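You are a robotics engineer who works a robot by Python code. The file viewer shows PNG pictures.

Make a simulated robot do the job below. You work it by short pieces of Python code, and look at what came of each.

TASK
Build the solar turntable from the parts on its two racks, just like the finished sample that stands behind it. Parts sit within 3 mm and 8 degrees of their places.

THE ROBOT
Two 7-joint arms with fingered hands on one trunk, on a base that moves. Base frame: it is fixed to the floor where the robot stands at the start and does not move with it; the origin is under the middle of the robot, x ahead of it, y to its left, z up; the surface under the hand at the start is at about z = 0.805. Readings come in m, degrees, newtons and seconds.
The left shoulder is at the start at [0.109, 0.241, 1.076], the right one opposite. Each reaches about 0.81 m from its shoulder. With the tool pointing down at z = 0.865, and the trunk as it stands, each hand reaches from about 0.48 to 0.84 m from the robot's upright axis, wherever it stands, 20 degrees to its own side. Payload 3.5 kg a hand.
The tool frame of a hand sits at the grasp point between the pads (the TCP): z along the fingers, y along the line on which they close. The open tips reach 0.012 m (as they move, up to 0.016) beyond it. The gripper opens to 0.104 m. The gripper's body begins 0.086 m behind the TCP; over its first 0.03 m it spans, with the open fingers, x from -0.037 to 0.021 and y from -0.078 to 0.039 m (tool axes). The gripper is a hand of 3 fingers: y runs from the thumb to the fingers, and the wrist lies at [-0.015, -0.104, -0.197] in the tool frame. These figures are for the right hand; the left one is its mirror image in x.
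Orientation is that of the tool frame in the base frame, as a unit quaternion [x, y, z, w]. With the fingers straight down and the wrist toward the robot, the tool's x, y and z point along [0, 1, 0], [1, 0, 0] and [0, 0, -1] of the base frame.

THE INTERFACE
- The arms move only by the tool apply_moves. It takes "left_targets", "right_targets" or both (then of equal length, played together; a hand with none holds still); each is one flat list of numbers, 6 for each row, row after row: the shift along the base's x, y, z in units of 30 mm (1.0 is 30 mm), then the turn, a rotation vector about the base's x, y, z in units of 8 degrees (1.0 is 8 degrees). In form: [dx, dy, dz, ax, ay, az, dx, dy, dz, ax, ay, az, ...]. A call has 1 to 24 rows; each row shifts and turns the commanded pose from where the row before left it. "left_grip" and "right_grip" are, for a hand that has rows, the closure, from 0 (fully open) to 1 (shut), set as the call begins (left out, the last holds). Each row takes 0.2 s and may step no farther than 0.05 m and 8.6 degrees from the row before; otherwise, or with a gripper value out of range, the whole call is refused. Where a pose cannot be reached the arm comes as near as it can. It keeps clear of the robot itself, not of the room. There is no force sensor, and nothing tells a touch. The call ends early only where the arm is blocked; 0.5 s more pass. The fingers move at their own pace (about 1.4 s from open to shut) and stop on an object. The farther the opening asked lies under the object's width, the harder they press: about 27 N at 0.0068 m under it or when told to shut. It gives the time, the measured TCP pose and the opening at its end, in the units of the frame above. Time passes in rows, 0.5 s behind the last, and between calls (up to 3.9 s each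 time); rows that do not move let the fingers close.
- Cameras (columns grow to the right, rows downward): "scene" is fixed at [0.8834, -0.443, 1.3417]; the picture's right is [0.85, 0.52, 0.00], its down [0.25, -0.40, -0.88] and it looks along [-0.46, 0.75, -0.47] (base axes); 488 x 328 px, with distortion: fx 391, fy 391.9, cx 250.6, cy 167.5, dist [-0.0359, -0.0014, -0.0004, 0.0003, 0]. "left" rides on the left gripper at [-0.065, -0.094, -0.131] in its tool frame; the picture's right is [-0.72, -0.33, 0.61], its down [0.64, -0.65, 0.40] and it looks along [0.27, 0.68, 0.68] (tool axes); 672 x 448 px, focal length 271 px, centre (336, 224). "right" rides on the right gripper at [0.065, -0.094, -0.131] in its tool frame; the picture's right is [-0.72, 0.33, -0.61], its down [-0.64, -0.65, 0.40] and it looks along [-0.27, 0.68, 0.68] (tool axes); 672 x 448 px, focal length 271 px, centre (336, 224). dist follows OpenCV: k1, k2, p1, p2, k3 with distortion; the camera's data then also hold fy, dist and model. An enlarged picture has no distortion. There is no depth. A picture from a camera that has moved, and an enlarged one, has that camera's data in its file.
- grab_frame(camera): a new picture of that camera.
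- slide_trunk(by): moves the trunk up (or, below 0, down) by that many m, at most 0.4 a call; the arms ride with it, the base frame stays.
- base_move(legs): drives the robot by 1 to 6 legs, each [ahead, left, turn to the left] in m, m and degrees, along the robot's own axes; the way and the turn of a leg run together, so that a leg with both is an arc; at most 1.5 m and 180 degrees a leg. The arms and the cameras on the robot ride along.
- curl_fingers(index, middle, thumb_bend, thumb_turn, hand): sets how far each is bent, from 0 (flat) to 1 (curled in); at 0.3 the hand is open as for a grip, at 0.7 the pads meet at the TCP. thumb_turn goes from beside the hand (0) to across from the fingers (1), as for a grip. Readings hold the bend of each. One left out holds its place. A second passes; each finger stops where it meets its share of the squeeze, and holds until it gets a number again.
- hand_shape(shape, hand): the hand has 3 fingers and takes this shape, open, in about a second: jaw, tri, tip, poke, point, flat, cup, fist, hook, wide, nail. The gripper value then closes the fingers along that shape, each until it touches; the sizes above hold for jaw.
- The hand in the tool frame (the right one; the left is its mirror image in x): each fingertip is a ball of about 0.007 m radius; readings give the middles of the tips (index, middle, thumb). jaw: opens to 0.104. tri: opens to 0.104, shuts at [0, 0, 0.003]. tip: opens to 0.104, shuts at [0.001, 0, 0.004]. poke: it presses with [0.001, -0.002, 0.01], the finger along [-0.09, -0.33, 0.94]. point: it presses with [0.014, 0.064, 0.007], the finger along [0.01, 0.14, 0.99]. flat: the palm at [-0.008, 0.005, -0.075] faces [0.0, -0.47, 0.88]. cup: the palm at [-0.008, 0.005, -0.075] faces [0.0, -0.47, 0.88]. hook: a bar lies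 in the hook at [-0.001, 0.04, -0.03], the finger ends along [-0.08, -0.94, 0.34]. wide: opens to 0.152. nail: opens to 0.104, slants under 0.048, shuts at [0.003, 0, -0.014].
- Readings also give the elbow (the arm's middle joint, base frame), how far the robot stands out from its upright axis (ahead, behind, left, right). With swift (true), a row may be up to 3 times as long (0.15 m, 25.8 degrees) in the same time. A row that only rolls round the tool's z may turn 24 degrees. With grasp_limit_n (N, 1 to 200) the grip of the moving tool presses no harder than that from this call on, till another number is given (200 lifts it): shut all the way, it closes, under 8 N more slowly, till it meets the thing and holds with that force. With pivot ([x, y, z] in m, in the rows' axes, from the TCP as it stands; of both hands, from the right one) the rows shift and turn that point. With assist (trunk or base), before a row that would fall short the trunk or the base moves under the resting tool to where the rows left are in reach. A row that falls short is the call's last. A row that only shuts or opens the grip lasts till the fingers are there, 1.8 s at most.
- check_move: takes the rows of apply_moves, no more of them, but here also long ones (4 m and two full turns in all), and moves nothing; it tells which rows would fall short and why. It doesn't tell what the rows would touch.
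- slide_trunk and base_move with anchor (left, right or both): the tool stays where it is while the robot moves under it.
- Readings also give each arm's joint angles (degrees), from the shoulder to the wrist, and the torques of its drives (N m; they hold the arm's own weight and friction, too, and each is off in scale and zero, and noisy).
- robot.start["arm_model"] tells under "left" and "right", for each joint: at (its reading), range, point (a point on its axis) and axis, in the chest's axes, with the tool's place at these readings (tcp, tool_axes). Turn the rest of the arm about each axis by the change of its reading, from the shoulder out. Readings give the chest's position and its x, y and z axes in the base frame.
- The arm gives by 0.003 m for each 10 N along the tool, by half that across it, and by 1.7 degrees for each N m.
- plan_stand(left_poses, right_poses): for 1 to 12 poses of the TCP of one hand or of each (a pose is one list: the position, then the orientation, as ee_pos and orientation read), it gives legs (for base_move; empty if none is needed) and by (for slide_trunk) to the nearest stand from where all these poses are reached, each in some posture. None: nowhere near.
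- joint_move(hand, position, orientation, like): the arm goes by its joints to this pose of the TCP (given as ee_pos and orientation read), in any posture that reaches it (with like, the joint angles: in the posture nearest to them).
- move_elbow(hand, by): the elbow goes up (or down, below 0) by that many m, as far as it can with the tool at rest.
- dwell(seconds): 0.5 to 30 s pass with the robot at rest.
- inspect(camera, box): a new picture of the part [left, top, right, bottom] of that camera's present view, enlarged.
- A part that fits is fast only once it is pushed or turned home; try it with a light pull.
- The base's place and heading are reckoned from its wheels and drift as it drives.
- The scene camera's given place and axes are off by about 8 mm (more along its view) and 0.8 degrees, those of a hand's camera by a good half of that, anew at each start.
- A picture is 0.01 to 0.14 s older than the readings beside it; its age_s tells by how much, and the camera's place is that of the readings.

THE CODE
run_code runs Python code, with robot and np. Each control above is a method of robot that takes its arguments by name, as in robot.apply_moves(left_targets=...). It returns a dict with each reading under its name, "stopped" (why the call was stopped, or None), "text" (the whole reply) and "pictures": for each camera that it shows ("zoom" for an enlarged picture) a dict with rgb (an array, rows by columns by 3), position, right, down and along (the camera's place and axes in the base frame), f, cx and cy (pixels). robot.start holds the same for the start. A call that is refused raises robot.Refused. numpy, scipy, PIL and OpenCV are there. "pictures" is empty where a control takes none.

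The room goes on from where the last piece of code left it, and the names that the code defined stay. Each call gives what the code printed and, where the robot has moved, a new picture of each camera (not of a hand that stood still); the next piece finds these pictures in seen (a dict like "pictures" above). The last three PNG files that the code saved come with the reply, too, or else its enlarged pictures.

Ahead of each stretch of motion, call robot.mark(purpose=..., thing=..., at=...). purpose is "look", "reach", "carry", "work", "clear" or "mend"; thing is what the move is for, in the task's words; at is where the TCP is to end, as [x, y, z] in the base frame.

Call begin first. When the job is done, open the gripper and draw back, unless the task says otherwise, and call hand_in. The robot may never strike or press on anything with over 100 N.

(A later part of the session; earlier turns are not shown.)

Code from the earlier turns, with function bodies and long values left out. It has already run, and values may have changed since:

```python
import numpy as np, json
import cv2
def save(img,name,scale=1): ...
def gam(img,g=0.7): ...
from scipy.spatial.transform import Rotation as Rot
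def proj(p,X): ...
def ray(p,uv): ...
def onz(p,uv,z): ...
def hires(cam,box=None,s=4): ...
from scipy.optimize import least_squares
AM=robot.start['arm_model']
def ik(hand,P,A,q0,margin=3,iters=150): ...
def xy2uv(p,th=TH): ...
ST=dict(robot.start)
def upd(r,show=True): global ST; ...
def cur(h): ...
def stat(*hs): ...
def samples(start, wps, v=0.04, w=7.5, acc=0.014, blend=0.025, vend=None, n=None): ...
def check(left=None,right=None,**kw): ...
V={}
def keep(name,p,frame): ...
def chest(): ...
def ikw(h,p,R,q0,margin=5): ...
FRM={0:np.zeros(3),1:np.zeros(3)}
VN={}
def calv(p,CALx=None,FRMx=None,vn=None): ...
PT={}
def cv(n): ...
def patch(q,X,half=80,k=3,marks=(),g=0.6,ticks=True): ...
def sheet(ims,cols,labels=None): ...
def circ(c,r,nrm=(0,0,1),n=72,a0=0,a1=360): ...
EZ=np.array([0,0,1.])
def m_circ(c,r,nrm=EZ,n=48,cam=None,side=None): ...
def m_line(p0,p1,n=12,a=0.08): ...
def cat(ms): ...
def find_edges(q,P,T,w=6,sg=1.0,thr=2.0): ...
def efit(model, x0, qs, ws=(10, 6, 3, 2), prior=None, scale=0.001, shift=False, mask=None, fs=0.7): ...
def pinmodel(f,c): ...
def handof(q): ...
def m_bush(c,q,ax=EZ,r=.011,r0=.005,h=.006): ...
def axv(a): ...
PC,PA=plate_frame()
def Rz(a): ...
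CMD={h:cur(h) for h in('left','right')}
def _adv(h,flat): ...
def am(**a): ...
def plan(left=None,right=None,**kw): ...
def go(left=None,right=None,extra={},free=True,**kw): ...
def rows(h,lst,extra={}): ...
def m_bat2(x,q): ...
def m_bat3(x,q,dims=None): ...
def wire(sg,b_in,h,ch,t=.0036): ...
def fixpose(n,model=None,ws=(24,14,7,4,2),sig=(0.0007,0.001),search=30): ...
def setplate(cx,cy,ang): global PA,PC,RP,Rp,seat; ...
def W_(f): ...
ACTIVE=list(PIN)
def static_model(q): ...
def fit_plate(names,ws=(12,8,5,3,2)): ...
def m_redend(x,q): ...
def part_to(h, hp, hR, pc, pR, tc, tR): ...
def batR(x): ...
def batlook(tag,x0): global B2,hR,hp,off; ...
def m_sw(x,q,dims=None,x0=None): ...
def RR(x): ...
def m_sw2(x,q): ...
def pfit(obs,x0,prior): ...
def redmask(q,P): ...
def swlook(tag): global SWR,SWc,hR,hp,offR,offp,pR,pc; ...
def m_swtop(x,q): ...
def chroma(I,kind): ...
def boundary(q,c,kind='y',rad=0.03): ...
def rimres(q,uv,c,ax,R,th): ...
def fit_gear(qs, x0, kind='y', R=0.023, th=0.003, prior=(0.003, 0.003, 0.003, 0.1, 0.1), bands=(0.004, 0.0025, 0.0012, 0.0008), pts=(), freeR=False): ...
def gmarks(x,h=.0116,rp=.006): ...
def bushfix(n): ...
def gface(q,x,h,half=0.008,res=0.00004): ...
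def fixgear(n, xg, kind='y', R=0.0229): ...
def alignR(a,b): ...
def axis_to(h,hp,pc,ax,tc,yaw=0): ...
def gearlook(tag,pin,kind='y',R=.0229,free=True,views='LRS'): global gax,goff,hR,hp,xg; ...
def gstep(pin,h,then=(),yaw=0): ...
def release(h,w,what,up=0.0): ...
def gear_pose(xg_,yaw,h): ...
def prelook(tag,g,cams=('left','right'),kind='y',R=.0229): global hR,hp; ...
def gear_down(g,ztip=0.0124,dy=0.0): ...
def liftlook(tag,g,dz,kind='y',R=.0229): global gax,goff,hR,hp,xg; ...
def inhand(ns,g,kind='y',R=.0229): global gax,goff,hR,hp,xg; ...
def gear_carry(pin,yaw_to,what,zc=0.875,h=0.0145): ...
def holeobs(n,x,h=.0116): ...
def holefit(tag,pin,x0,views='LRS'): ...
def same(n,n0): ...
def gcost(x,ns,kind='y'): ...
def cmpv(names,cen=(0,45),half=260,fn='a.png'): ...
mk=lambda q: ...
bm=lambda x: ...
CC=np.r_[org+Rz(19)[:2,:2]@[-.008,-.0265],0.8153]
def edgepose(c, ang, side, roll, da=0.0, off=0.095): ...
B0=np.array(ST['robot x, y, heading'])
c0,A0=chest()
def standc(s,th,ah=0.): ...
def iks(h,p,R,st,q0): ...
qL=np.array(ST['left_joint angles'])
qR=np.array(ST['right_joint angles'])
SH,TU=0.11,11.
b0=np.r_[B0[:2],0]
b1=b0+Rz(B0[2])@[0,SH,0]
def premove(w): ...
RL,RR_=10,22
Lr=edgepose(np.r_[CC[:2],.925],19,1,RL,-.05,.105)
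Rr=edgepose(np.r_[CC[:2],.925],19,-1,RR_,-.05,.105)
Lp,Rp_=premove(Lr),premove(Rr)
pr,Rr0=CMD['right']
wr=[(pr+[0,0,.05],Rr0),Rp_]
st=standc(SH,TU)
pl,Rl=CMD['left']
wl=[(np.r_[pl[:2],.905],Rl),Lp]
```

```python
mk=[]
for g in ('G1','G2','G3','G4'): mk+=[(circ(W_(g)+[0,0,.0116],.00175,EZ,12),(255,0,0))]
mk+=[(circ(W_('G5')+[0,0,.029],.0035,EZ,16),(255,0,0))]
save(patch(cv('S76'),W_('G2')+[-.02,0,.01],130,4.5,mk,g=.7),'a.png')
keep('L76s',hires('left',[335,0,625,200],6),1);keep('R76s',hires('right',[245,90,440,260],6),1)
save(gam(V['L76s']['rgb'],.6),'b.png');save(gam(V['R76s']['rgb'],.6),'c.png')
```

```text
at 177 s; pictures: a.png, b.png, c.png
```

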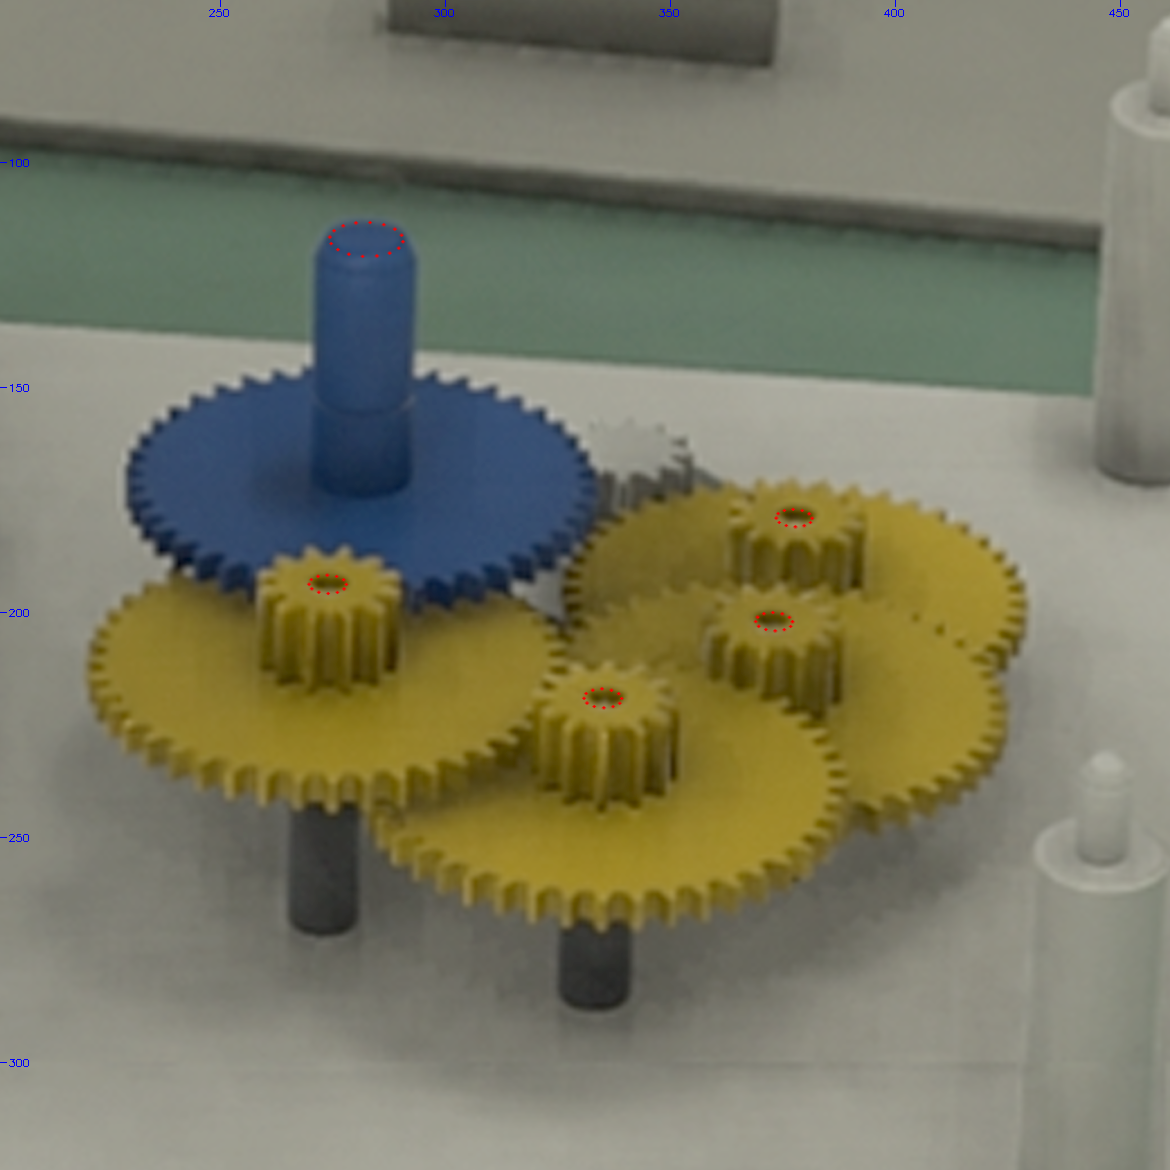

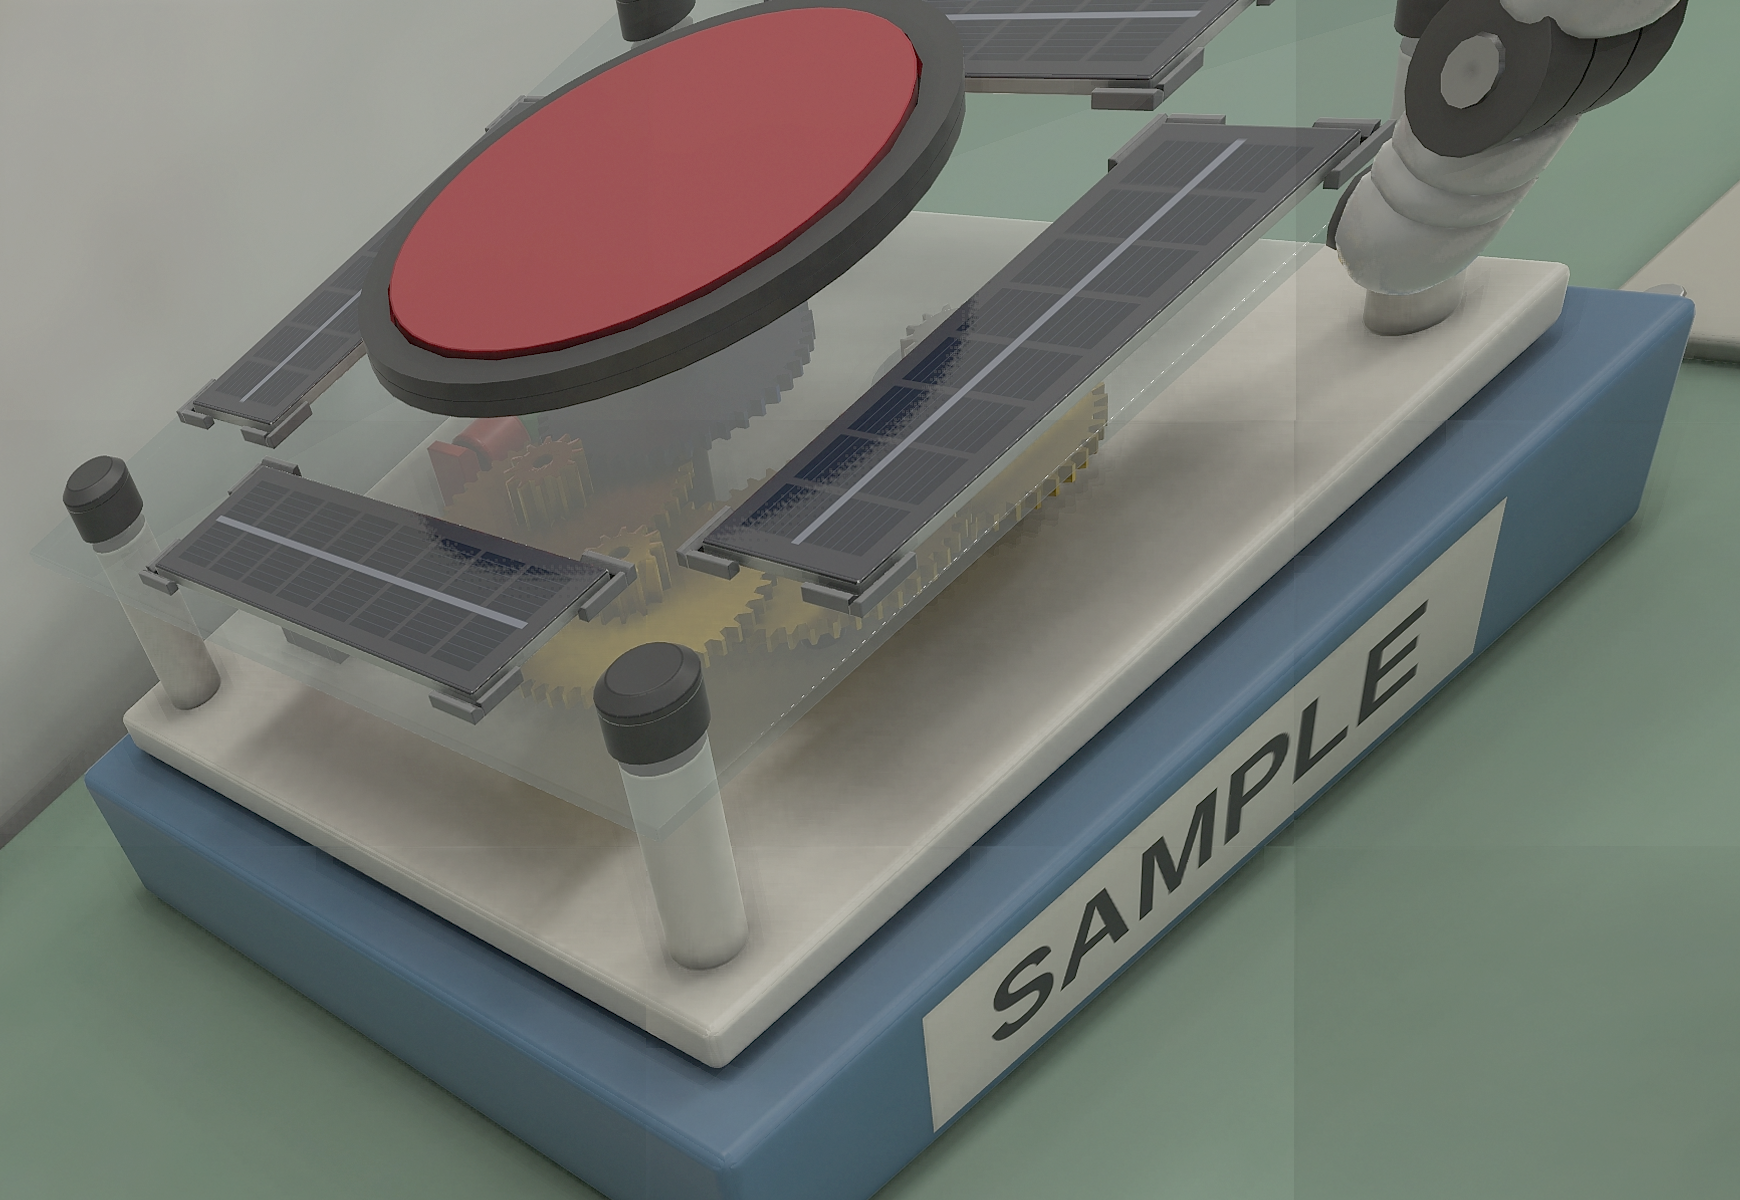

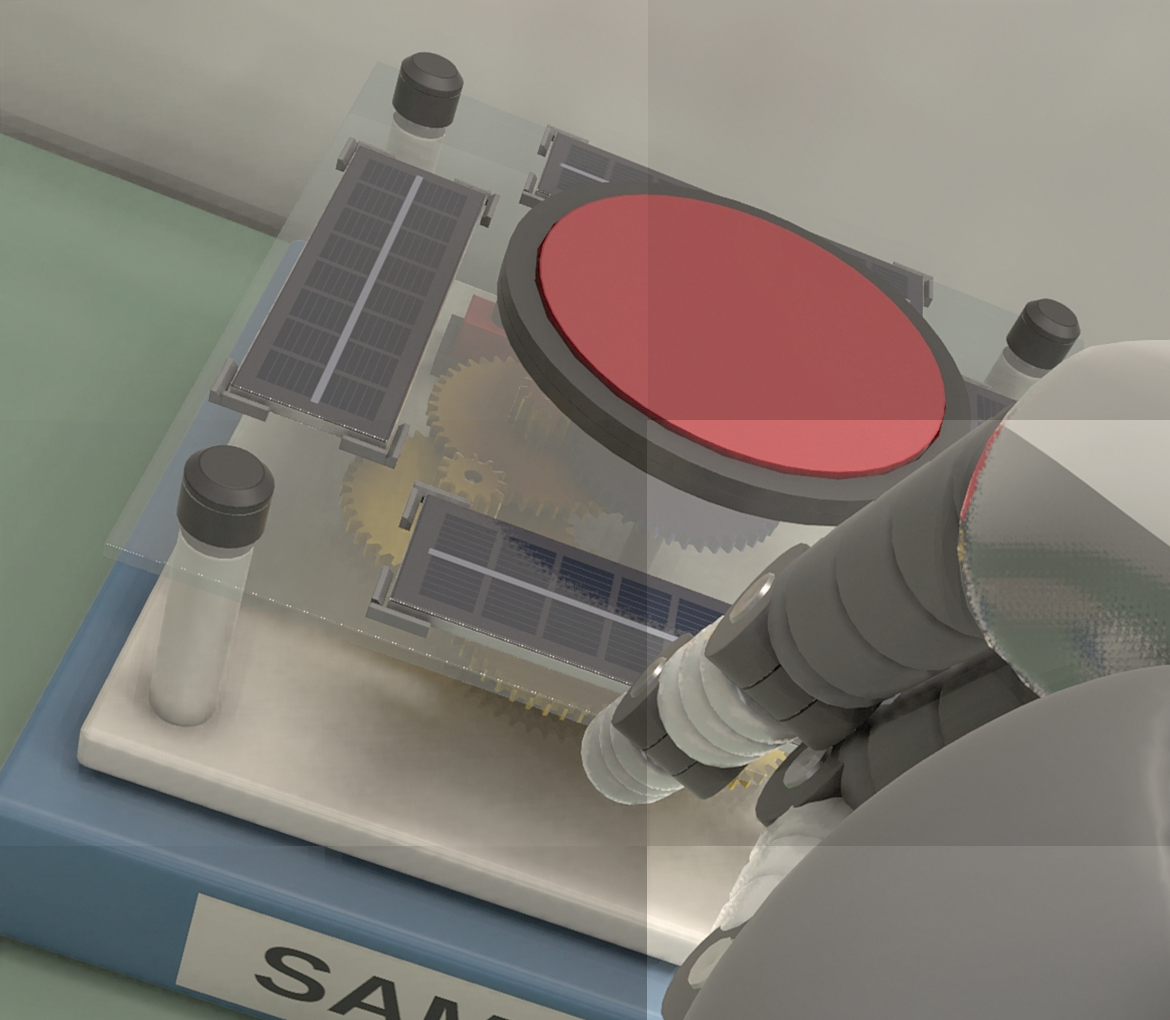

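```python
robot.mark(purpose="reach", thing="clear cover", at=[float(x) for x in Lr[0]])
r=upd(robot.base_move(legs=[[0.0105,0.1096,11.0]]));print(r['text'][:900])
FRAME=2;FRM[2]=np.zeros(3)
for cam in ('left','right'): keep(cam[0].upper()+'77',hires(cam,None,4),2)
keep('S77',hires('scene',[228,100,375,212],6),1)
save(np.hstack([cv2.resize(gam(V[n]['rgb'],.7),(940,627),interpolation=cv2.INTER_AREA) for n in ('L77','R77')]),'a.png')
```

```text
time_s: 179.0
left_ee_pos: [0.4071, 0.7964, 0.9273]
left_orientation: [0.577, 0.812, -0.052, 0.069]
left_width: 0.0223
left_shape: nail
left_bend: [0.72, 0.93, 0.5, 1.0]
left_fingertips: [[-0.0025, 0.0177, -0.0138], [0.0083, -0.0039, -0.0478], [-0.0016, -0.0191, -0.0154]]
left_joint angles: [61.0, 38.4, -45.1, 81.8, 55.8, -66.0, 20.9]
left_joint torques: [13.64, 3.77, 5.1, 2.88, 0.1, 0.58, -0.01]
left_elbow: [0.0198, 0.7749, 1.0681]
right_ee_pos: [0.4739, 0.5966, 0.9293]
right_orientation: [0.57, 0.799, 0.11, -0.155]
right_width: 0.1038
right_shape: nail
right_bend: [0.3, 0.93, 0.3, 0.97]
right_fingertips: [[-0.0007, 0.0582, 0.0023], [-0.0088, -0.0041, -0.0468], [0.0003, -0.0609, 0.0009]]
right_joint angles: [65.4, 11.6, -64.9, 89.1, 25.0, -77.2, 83.9]
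right_joint torques: [13.45, -0.74, 3.62, 2.75, -0.52, 0.6, -0.09]
right_elbow: [0.4059, 0.2045, 1.0525]
trunk travel left (down, up): [-
at 179 s; pictures: scene, right, left, a.png
```

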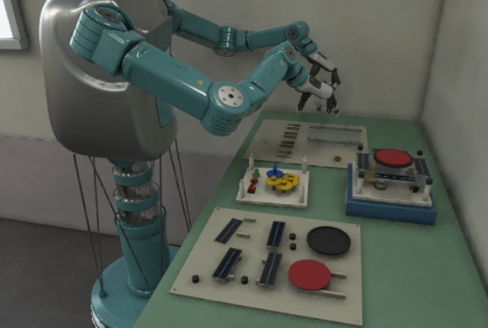

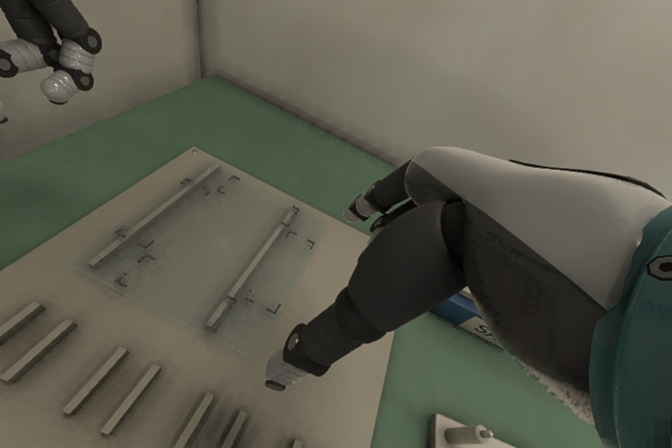

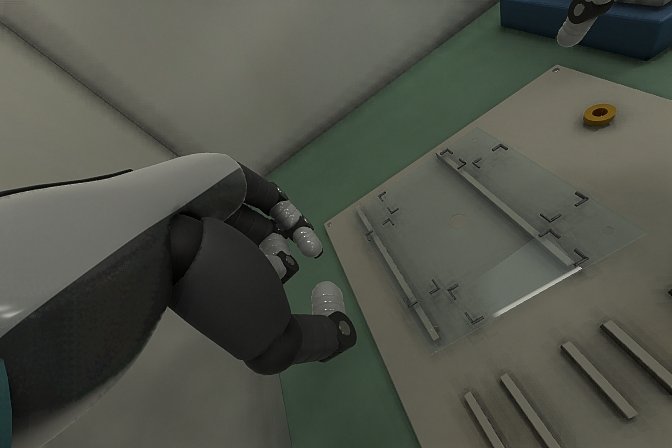

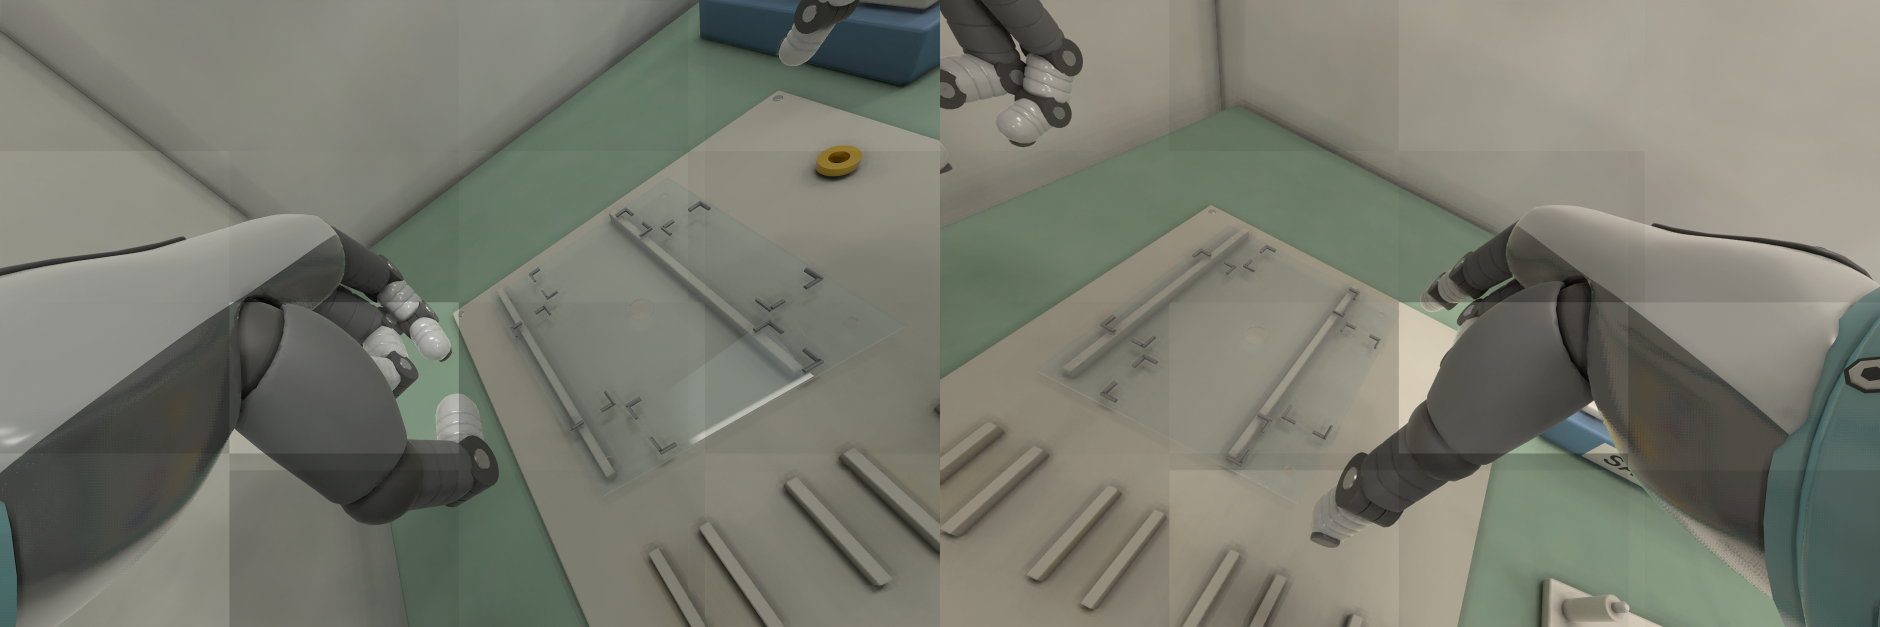

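```python
CD=np.array([.0685,.0457,.0147,.002,.003,.008,.008])  # pocket centre, half length, half width, wall, height, two wall lengths
def covR(x): return alignR(EZ,axv(x[4:6]))@Rz(np.degrees(x[3]))
def walls(d):
    pc,Lh,Wh,t,h,l1,l2=d;o=[]
    for k in range(4):
        Q=Rz(90*k)
        for sl in(1,-1):
            for sw in(1,-1):
                # (centre, half sizes along pocket's across / along axes, side left out)
                o.append((k,Q,np.array([pc+sw*(Wh+t/2),sl*(Lh+(t-l1)/2),0]),np.array([t/2,(l1+t)/2]),(1,-sl)))
                o.append((k,Q,np.array([pc+sw*(Wh-l2/2),sl*(Lh+t/2),0]),np.array([l2/2,t/2]),(0,-sw)))
    return o
SIDE={}
def m_cover(x,q,d=None,skip=(),key=None):
    # x: centre of the top face, yaw, two slopes
    d=CD if d is None else d;R=covR(x);c=x[:3];h=d[4];P=[];T=[];cam=R.T@(q['position']-c)
    for k,Q,cc,hs,(ax,fs) in walls(d):
        if k in skip: continue
        cl=Q.T@cam;o=1-ax;e=np.eye(3)
        for sg in(1,-1):
            m=cc+e[o]*sg*hs[o];front=(cl-m)[o]*sg>0
            for t_ in (0.6,0.2,-0.15): P.append(Q@(m+e[ax]*fs*t_*hs[ax]+e[2]*(0 if front else h)));T.append(Q[:,ax])
        m=cc+e[ax]*fs*hs[ax];front=(cl-m)[ax]*fs>0;P.append(Q@(m+e[2]*(0 if front else h)));T.append(Q[:,o])
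    return np.array(P)@R.T+c,np.array(T)@R.T
XC=np.r_[CC[:2],.8168,np.radians(19),0,0]
ns=['L63w','L26w','L56w'];qs=[cv(n) for n in ns]
# dimensions from the best single view, with a free pose
x,st=efit(lambda x,q:m_cover(x[:6],q,x[6:]),np.r_[XC,CD],[cv('L63w')],ws=(8,5,3,2),prior=[.003,.003,.0002,.02,.003,.003]+[.001]*7,scale=[1e-3]*3+[.01]*3+[1e-3]*7);print(x,np.degrees(x[3:6]),st)
x2,st=efit(lambda x,q:m_cover(x[:6],q,x[6:]),x,[cv('L26w')],ws=(10,6,3,2),prior=[.003,.003,.0002,.02,.003,.003]+[.001]*7,scale=[1e-3]*3+[.01]*3+[1e-3]*7);print(x2,np.degrees(x2[3:6]),st)
q=cv('L63w');save(patch(q,[850,330],330,2.2,[(m_cover(x[:6],q,x[6:])[0],(255,0,0))],ticks=False),'a.png')
```

```text
[0.486  0.7174 0.8168 0.333  0.0022 0.0004 0.0683 0.0458 0.0146 0.002  0.0024 0.008  0.0081] [19.0812  0.1289  0.0253] [(174, 224, 0.2)]
[ 0.487   0.7175  0.8168  0.3322  0.0031 -0.0015  0.0685  0.0459  0.0147  0.002   0.0024  0.0081  0.0081] [19.0331  0.1752 -0.0862] [(185, 224, 0.34)]
at 179 s; pictures: a.png
```

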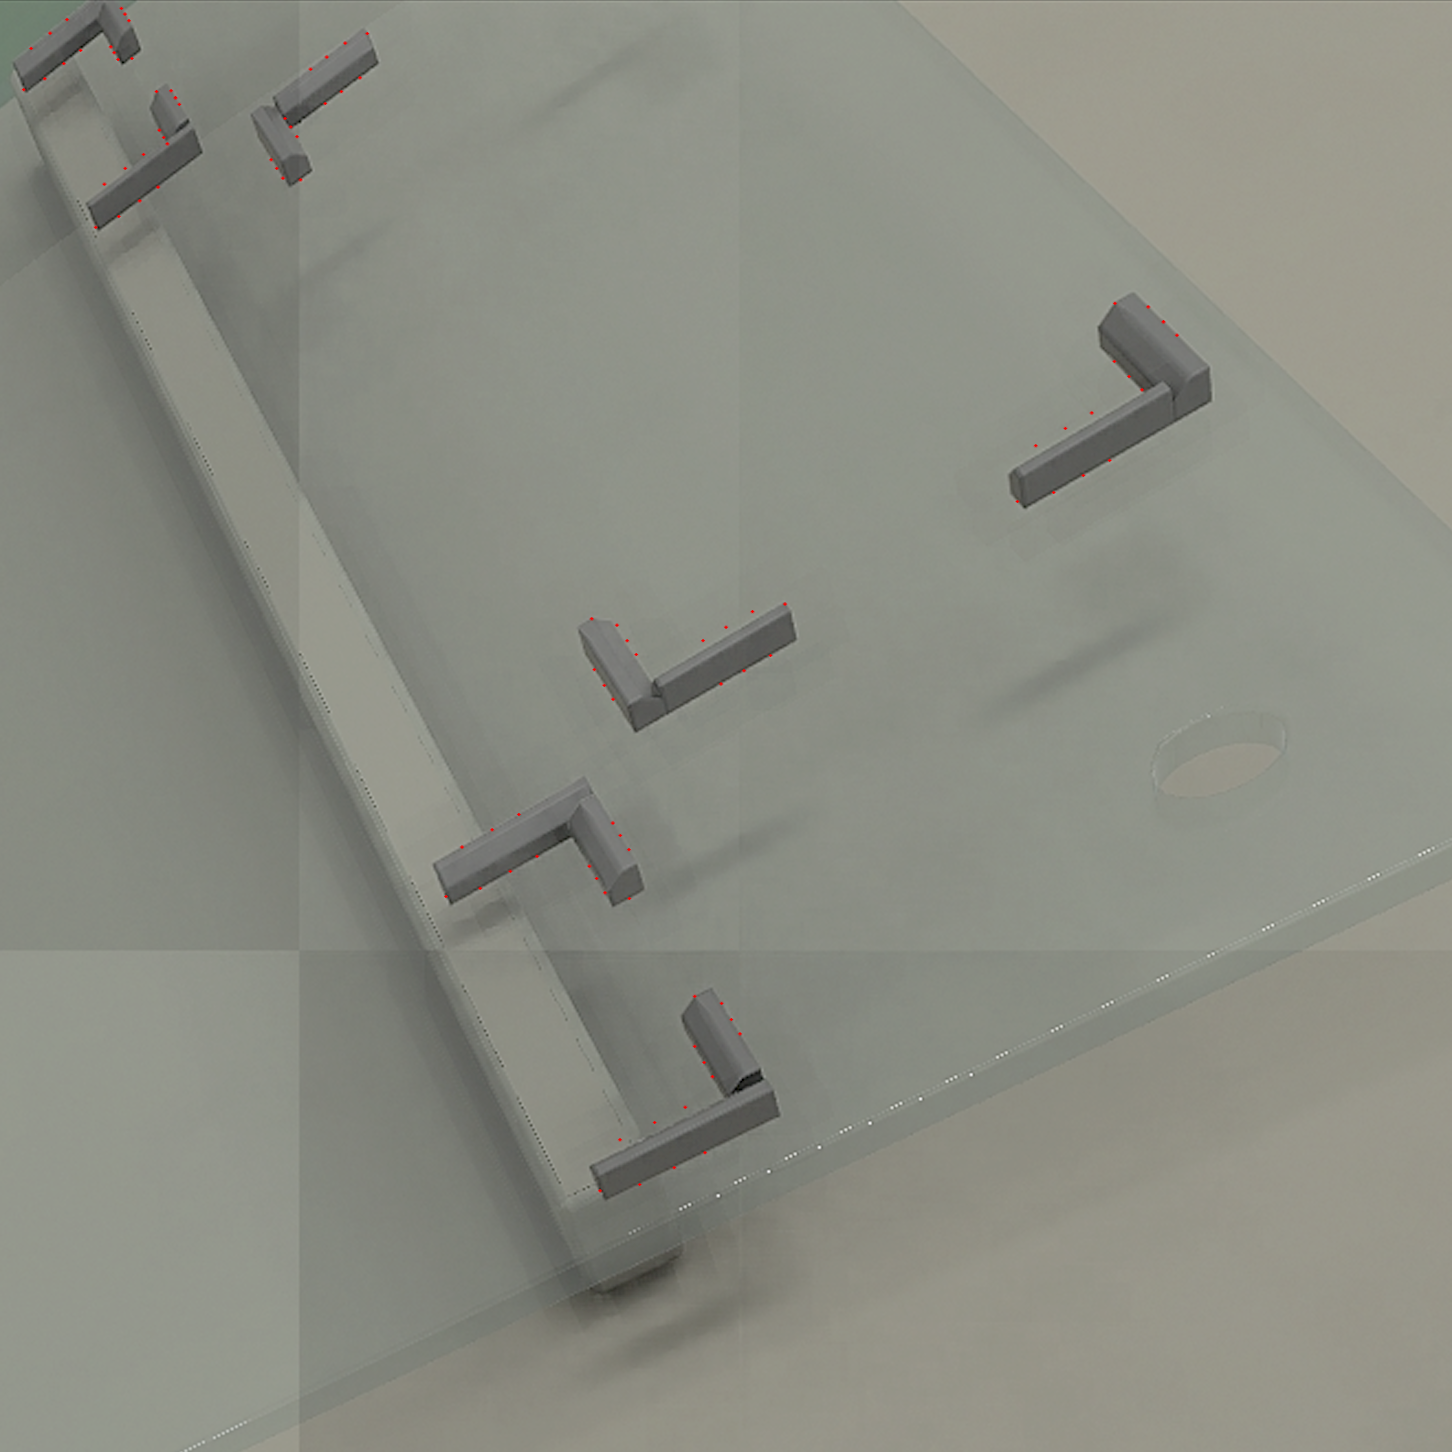

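```python
CD=np.array([.0684,.0458,.0146,.002,.0024,.008,.008])
def walls(d):
    pc,Lh,Wh,t,h,l1,l2=d;o=[]
    for k in range(4):
        Q=Rz(90*k)
        for sl in(1,-1):
            for sw in(1,-1):
                o.append((k,Q,np.array([pc+sw*(Wh+t/2),sl*(Lh+(t-l1)/2),0]),np.array([t/2,(l1+t)/2]),(1,-sl,-sw)))
                o.append((k,Q,np.array([pc+sw*(Wh-l2/2),sl*(Lh+t/2),0]),np.array([l2/2,t/2]),(0,-sw,-sl)))
    return o
_CM={}
def cover_pts(cam,skip=()):
    h=CD[4];P=[];T=[];e=np.eye(3)
    for k,Q,cc,hs,(ax,fs,inn) in walls(CD):
        if k in skip: continue
        cl=Q.T@cam;o=1-ax
        for sg in(1,-1):
            m=cc+e[o]*sg*hs[o];front=(cl-m)[o]*sg>0
            if sg==inn and not front:
                a=m+e[2]*(h-.0012);b=m-e[o]*sg*.0012+e[2]*h
                f=lambda p:(p-cl)[o]*sg/(cl-p)[2];m=a if f(a)>f(b) else b
            elif not front: m=m+e[2]*h
            for t_ in (0.6,0.2,-0.15): P.append(Q@(m+e[ax]*fs*t_*hs[ax]));T.append(Q[:,ax])
        m=cc+e[ax]*fs*hs[ax]-e[o]*inn*.0004;front=(cl-m)[ax]*fs>0;P.append(Q@(m+e[2]*(0 if front else h)));T.append(Q[:,o])
    return np.array(P),np.array(T)
def m_cover(x,q,skip=()):
    R=covR(x);c=x[:3];cam=R.T@(q['position']-c);key=(tuple(np.round(cam/0.02).astype(int)),skip)
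    if key not in _CM: _CM[key]=cover_pts(cam,skip)
    P,T=_CM[key];return P@R.T+c,T@R.T
SC6=[1e-3]*3+[.01]*3
XC=np.array([.4862,.7174,.8168,.333,0,0])
for ns in (['L63w'],['L26w'],['S76w'],['S77'],['S0'],['R4'],['L56w'],['S77','S0','R4','L63w','L26w']):
    x,st=efit(m_cover,XC,[cv(n) for n in ns],ws=(6,4,3,2),prior=[.003,.003,.0001 if len(ns)==1 else .002,.02,.001,.001],scale=SC6);print(ns,x[:3],np.degrees(x[3:6]).round(2),st)
q=cv('L63w');x,st=efit(m_cover,XC,[q],ws=(6,4,3,2),prior=[.003,.003,.0001,.02,.003,.003],scale=SC6);R=covR(x)
for nm,ab,r0 in (('corner',(-.074,-.074),.003),('centre',(0,0),.008)):
    h_,st=efit(lambda y,q:m_circ(x[:3]+R@[y[0],y[1],0],y[2],R[:,2],32,q['position'],'near'),[ab[0],ab[1],r0],[q],ws=(5,3,2),prior=[.002,.002,.001]);print(nm,h_*1000,st)
mk=[(circ(x[:3]+R@[-.074,-.074,z],.003,EZ,16),c) for z,c in((0,(255,0,0)),(-.003,(0,0,255)))]+[(circ(x[:3]+R@[0,0,z],.008,EZ,24),c) for z,c in((0,(255,0,0)),(-.003,(0,0,255)))]+[(m_line(x[:3]+R@[-.088,-.088,z],x[:3]+R@[-.088,.088,z],60,0)[0],(255,0,0)) for z in(0,-.003)]+[(m_line(x[:3]+R@[-.088,-.088,0],x[:3]+R@[.088,-.088,0],60,0)[0],(255,0,0))]
save(sheet([patch(q,x[:3]+R@[-.074,-.074,0],60,4.5,mk),patch(q,x[:3],60,4.5,mk),patch(q,x[:3]+R@[-.085,-.085,0],90,3,mk)],3),'a.png')
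```

```text
['L63w'] [0.4862 0.7175 0.8167] [19.08  0.15  0.03] [(197, 224, 0.37)]
['L26w'] [0.4866 0.7173 0.8171] [19.03  0.18 -0.07] [(209, 224, 0.4)]
['S76w'] [0.4858 0.7177 0.8168] [19.16 -0.06  0.15] [(156, 224, 0.47)]
['S77'] [0.4847 0.7214 0.815 ] [19.09 -0.01  0.03] [(178, 224, 0.32)]
['S0'] [0.4841 0.7226 0.8146] [19.08 -0.01  0.03] [(192, 224, 0.38)]
['R4'] [0.4862 0.7198 0.8163] [19.12  0.02 -0.  ] [(204, 224, 0.39)]
['L56w'] [0.4867 0.718  0.8169] [19.1   0.03  0.02] [(112, 224, 0.44)]
['S77', 'S0', 'R4', 'L63w', 'L26w'] [0.4861 0.7174 0.8168] [19.05  0.03  0.05] [(178, 224, 0.44), (187, 224, 0.55), (204, 224, 0.44), (189, 224, 0.53), (114, 224, 0.68)]
corner [-74.7228 -74.3097   3.0121] [(16, 16, 0.1)]
centre [-0.3662 -0.0949  8.258 ] [(6, 16, 0.12)]
at 179 s; pictures: a.png
```

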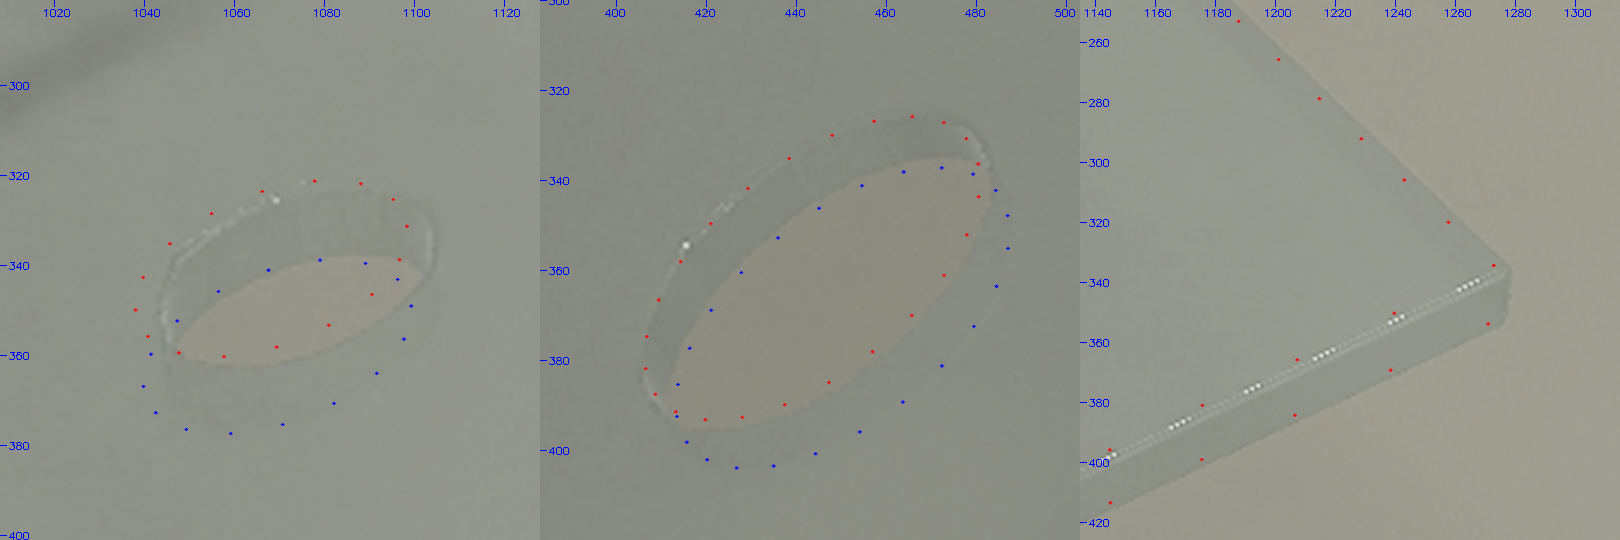

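```python
CD=np.array([.0680,.0455,.0145,.002,.0024,.008,.008]);_CM.clear()
for ns in (['L63w'],['L26w'],['S77'],['S0'],['R4'],['S77','S0','R4','L63w','L26w']):
    x,st=efit(m_cover,XC,[cv(n) for n in ns],ws=(6,4,3,2),prior=[.003,.003,.002,.02,.001,.001],scale=SC6);print(ns,x[:3],np.degrees(x[3:6]).round(2),st)
XC=x.copy();XC[4:]=0
def regview(n,model,rng=0.008,step=0.001,sig=(0.004,0.004),top=4,ws=(6,4,3,2)):
    p=V[n];sg=np.array([sig[0]]*3+[sig[1]]*3);cands=[];best_=None
    for du in np.arange(-rng,rng+1e-6,step):
        for dv in np.arange(-rng,rng+1e-6,step):
            x=np.r_[0,0,0,du,dv,0];q=calv(p,vn=x);P,T=model(q);P,T=P[::2],T[::2];e,nn,wt=find_edges(q,P,T,4);r=((proj(q,P)-e)*nn).sum(1)
            cands.append(((wt*np.exp(-r**2/8)).sum(),x))
    cands.sort(key=lambda c:-c[0])
    for sc,x in cands[:top]:
        for w in ws:
            q=calv(p,vn=x);P,T=model(q);e,nn,wt=find_edges(q,P,T,w)
            f=lambda x:np.r_[((proj(calv(p,vn=x),P)-e)*nn).sum(1)*wt,x/sg]
            x=least_squares(f,x,loss='cauchy',f_scale=max(0.7,w/4),x_scale=1e-3).x
        r=f(x)[:-6];g=(wt>0.5)&(np.abs(r)<1.0)
        if best_ is None or g.sum()>best_[0]: best_=(g.sum(),x,(wt>0).sum(),np.sqrt((r[g]**2).mean()))
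    VN[n]=best_[1];print(n,'pose fix mm',(best_[1][3:]*1000).round(1),'deg',np.degrees(best_[1][:3]).round(2),'inl',best_[0],'/',best_[2],round(best_[3],2))
regview('L77',lambda q:cat([m_cover(XC,q),m_bush(PT['bush'],q,EZ,.011,.0054,.006)]))
regview('R77',lambda q:cat([m_cover(XC,q),pinmodel('P2',W_('P2'))(None,q)]))
for n,h in (('L77','left'),('R77','right')):
    p,R=handof(cv(n));p0,R0=cur(h);print(h,((p-p0)*1000).round(1),np.degrees(Rot.from_matrix(R@R0.T).as_rotvec()).round(2))
print(ST['robot x, y, heading'],xy2uv(ST['left_elbow']))
```

```text
['L63w'] [0.4851 0.7169 0.8175] [19.08  0.15  0.02] [(198, 224, 0.34)]
['L26w'] [0.4854 0.7163 0.818 ] [19.04  0.18 -0.08] [(210, 224, 0.38)]
['S77'] [0.4868 0.7151 0.8178] [19.09 -0.01  0.02] [(179, 224, 0.34)]
['S0'] [0.4863 0.7163 0.8175] [19.08 -0.01  0.02] [(192, 224, 0.38)]
['R4'] [0.4858 0.717  0.817 ] [19.1   0.01 -0.02] [(205, 224, 0.39)]
['S77', 'S0', 'R4', 'L63w', 'L26w'] [0.4859 0.7172 0.8169] [19.14 -0.03 -0.05] [(179, 224, 0.44), (191, 224, 0.43), (201, 224, 0.41), (174, 224, 0.61), (61, 224, 0.7)]
L77 pose fix mm [-2.1  2.8  0.1] deg [-0.09 -0.16  0.27] inl 300 / 303 0.26
R77 pose fix mm [-1.3  3.5 -0.6] deg [-0.03 -0.14  0.22] inl 263 / 286 0.31
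left [-1.6  2.6 -0.9] [-0.09 -0.07  0.12]
right [-2.3  2.4 -1. ] [-0.1  -0.09  0.18]
[-0.0156, 0.2797, 30.0] [0.271  0.7262 1.0681]
at 179 s; pictures: none, as the robot has not moved
```

```python
o=np.array([0.02,0.17]);ang=np.radians(0.17);pm=0.5*(cur('left')[0]+cur('right')[0])[:2]
d=np.array([-.0019,.0026])-(Rz(np.degrees(ang))[:2,:2]@(pm-o)-(pm-o));FRM[2]=np.r_[d,ang];print(FRM[2])
def toW(p,R=None):
    f=FRM[FRAME];Q=Rz(np.degrees(f[2]));o=np.array([0.02,0.17,0]);pw=Q@(np.array(p,float)-o)+o+[f[0],f[1],0];return pw if R is None else (pw,Q@R)
def cur(h): return toW(ST[h+'_ee_pos'],Rot.from_quat(ST[h+'_orientation']).as_matrix())
def unrot(a):
    Q=Rz(-np.degrees(FRM[FRAME][2]));return {k:([float(x) for x in (np.array(v).reshape(-1,3)@Q.T).ravel()] if k.endswith('_targets') else v) for k,v in a.items()}
def am(**a):
    r=upd(robot.apply_moves(**unrot(a)))
    for h in('left','right'):
        if h+'_targets' in a:
            if r.get('stopped') or 'out of reach' in r['text']: CMD[h]=cur(h);print('resync',h,[l for l in r['text'].split('\n') if 'reach' in l or 'block' in l])
            else:_adv(h,a[h+'_targets'])
    return r
regview('L77',lambda q:cat([m_cover(XC,q),m_bush(PT['bush'],q,EZ,.011,.0054,.006)]),rng=.002)
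regview('R77',lambda q:cat([m_cover(XC,q),pinmodel('P2',W_('P2'))(None,q)]),rng=.002)
for n,h in (('L77','left'),('R77','right')):
    a,b=handof(cv(n)),cur(h);CMD[h]=(0.5*(a[0]+b[0]),Rot.from_matrix([a[1],b[1]]).mean().as_matrix())
keep('S77x',hires('scene',[380,0,488,135],4),1)
save(np.hstack([cv2.resize(gam(V['S77x']['rgb'],.7),None,fx=1.5,fy=1.5),cv2.resize(gam(V['R77']['rgb'][:540,400:1200],.7),None,fx=1.5,fy=1.5)]),'a.png')
for uv in ((100*4,107*4),(10*4,148*4),(200*4,78*4)): print(xy2uv(onz(cv('R77'),np.array(uv,float),0.799)))
```

```text
[-0.0003  0.0014  0.003 ]
L77 pose fix mm [-0.1  0.5  0.1] deg [-0.09 -0.16  0.1 ] inl 299 / 303 0.25
R77 pose fix mm [ 0.3  1.1 -0.6] deg [-0.03 -0.14  0.05] inl 263 / 286 0.31
[0.7966 0.7851 0.799 ]
[0.6828 0.7761 0.799 ]
[0.9713 0.7637 0.799 ]
at 179 s; pictures: a.png
```

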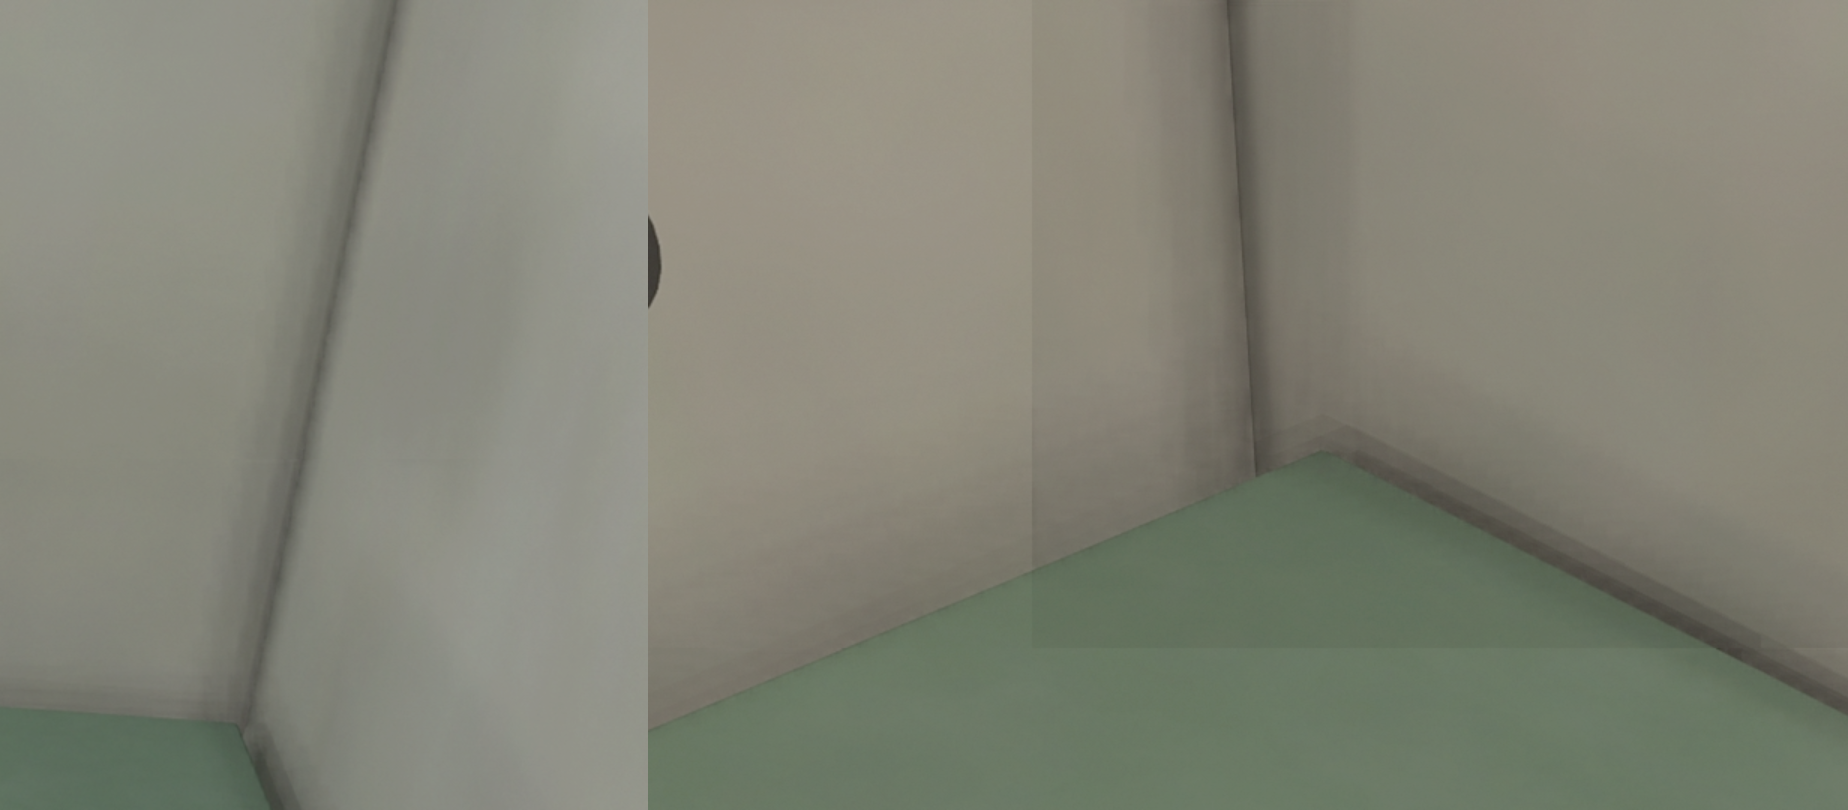

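```python
qa,qb=cv('S77x'),cv('R77')
ua=np.array([[400,0],[247,720]])/1.5;ub=(np.array([[1228,0],[1256,475]])-[648,0])/1.5+[400,0]
for i in range(2):
    da,db=ray(qa,ua[i])[:2],ray(qb,ub[i])[:2]
    t=np.linalg.solve(np.c_[da,-db],qb['position'][:2]-qa['position'][:2]);print(xy2uv(np.r_[qa['position'][:2]+t[0]*da,0]))
print(xy2uv(onz(qb,(np.array([1325,450])-[648,0])/1.5+[400,0],.799)),xy2uv(onz(qa,np.array([238,722])/1.5,.799)))
```

```text
[1.0165 0.7972 0.    ]
[1.0151 0.796  0.    ]
[0.9999 0.7582 0.799 ] [1.0026 0.7611 0.799 ]
at 179 s; pictures: none, as the robot has not moved
```

```python
CA=np.degrees(XC[3]);CM=np.r_[XC[:2],.8154]
gL=edgepose(CM+[0,0,.002],CA,1,RL,-.004,.101);gR=edgepose(CM+[0,0,.002],CA,-1,RR_,-.004,.101)
up=lambda w,z:(w[0]+[0,0,z],w[1])
wl=[up(gL,.035),gL];wr=[up(gR,.035),gR]
for h,w_ in (('left',wl),('right',wr)):
    q=np.array(ST[h+'_joint angles']);o=[]
    for p,R in samples(CMD[h],w_):
        q,e,el=ikw(h,p,R,q);o.append(xy2uv(el)[1].round(3))
    print(h,q.round(0),e,o)
check(left=wl,right=wr,acc=.008,vend=.004,v=.025)
```

```text
left [ 60.  26. -47.  53.  56. -49.   6.] 1.0326623561854215e-05 [np.float64(0.722), np.float64(0.709), np.float64(0.688), np.float64(0.676), np.float64(0.672)]
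right [ 61.   5. -68.  61.  21. -54.  79.] 3.6593130283540243e-06 [np.float64(0.066), np.float64(0.072), np.float64(0.085), np.float64(0.093), np.float64(0.096)]
9 rows: every row is in reach
left fingertips at the last pose, as now bent (base frame): [[0.468, 0.815, 0.835], [0.442, 0.824, 0.867], [0.433, 0.804, 0.836]]
right fingertips at the last pose, as now bent (base frame): [[0.571, 0.636, 0.818], [0.521, 0.591, 0.86], [0.459, 0.598, 0.818]]
at 179 s; pictures: scene
```

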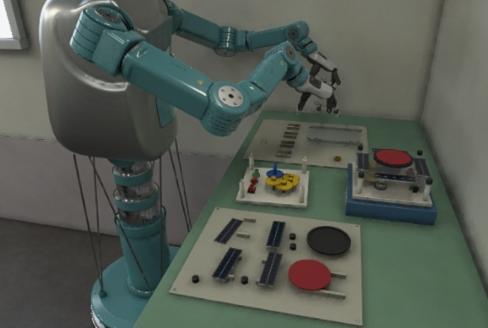

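```python
robot.mark(purpose="reach", thing="clear cover", at=[float(x) for x in gL[0]])
go(left=wl,right=wr,acc=.008,vend=.004,v=.025,extra=dict(left_grip=0.0,right_grip=0.0,grasp_limit_n=30))
def two(tag,s=4):
    for cam in ('left','right'): keep(cam[0].upper()+tag,hires(cam,[260,0,672,448] if cam=='left' else [0,0,412,448],s),FRAME)
def tips_in(x,h,pose):
    T=np.array(ST[h+'_fingertips'])[[0,2]]@pose[1].T+pose[0];return (T-x[:3])@covR(x)
two('78');keep('S78',hires('scene',[285,105,385,165],6),1)
HP={}
for n,h in (('L78','left'),('R78','right')):
    regview(n,lambda q:m_cover(XC,q),rng=.003,sig=(.001,.0015));HP[h]=handof(cv(n))
    print(h,'tips in cover frame',(tips_in(XC,h,HP[h])*1000).round(1).tolist(),'hand-cmd',((HP[h][0]-CMD[h][0])*1000).round(1),ST[h+'_fingertips'])
save(np.hstack([cv2.resize(gam(V[n]['rgb'],.7),None,fx=.55,fy=.55,interpolation=cv2.INTER_AREA) for n in ('L78','R78')]),'a.png')
```

```text
left 9 rows; err mm [ 0.9 -0.   1.1] deg [-0.04  0.02  0.07] w 0.104 elbow uv [0.307 0.67  1.043] tq [14.99, 1.88, 3.49, 3.0]
right 9 rows; err mm [-2.5  0.7  0.6] deg [-0.07 -0.13  0.  ] w 0.1039 elbow uv [0.434 0.093 1.024] tq [13.8, -0.83, 2.87, 3.6]
L78 pose fix mm [-0.1 -0.6 -0.1] deg [-0.15 -0.14  0.03] inl 177 / 182 0.25
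left tips in cover frame [[55.8, 101.8, 2.3], [-62.3, 101.2, 1.7]] hand-cmd [ 0.5  0.6 -0. ] [[0.0003, 0.0588, 0.0016], [0.0083, -0.0039, -0.0478], [-0.0001, -0.0593, 0.0022]]
R78 pose fix mm [ 1.2  0.1 -0.7] deg [0.03 0.05 0.01] inl 189 / 200 0.27
right tips in cover frame [[53.6, -101.1, 0.9], [-65.5, -100.9, 2.4]] hand-cmd [ 0.2  0.2 -0.3] [[-0.0007, 0.0582, 0.0023], [-0.0088, -0.0041, -0.0468], [0.0003, -0.0609, 0.0009]]
at 181 s; pictures: scene, right, left, a.png
```

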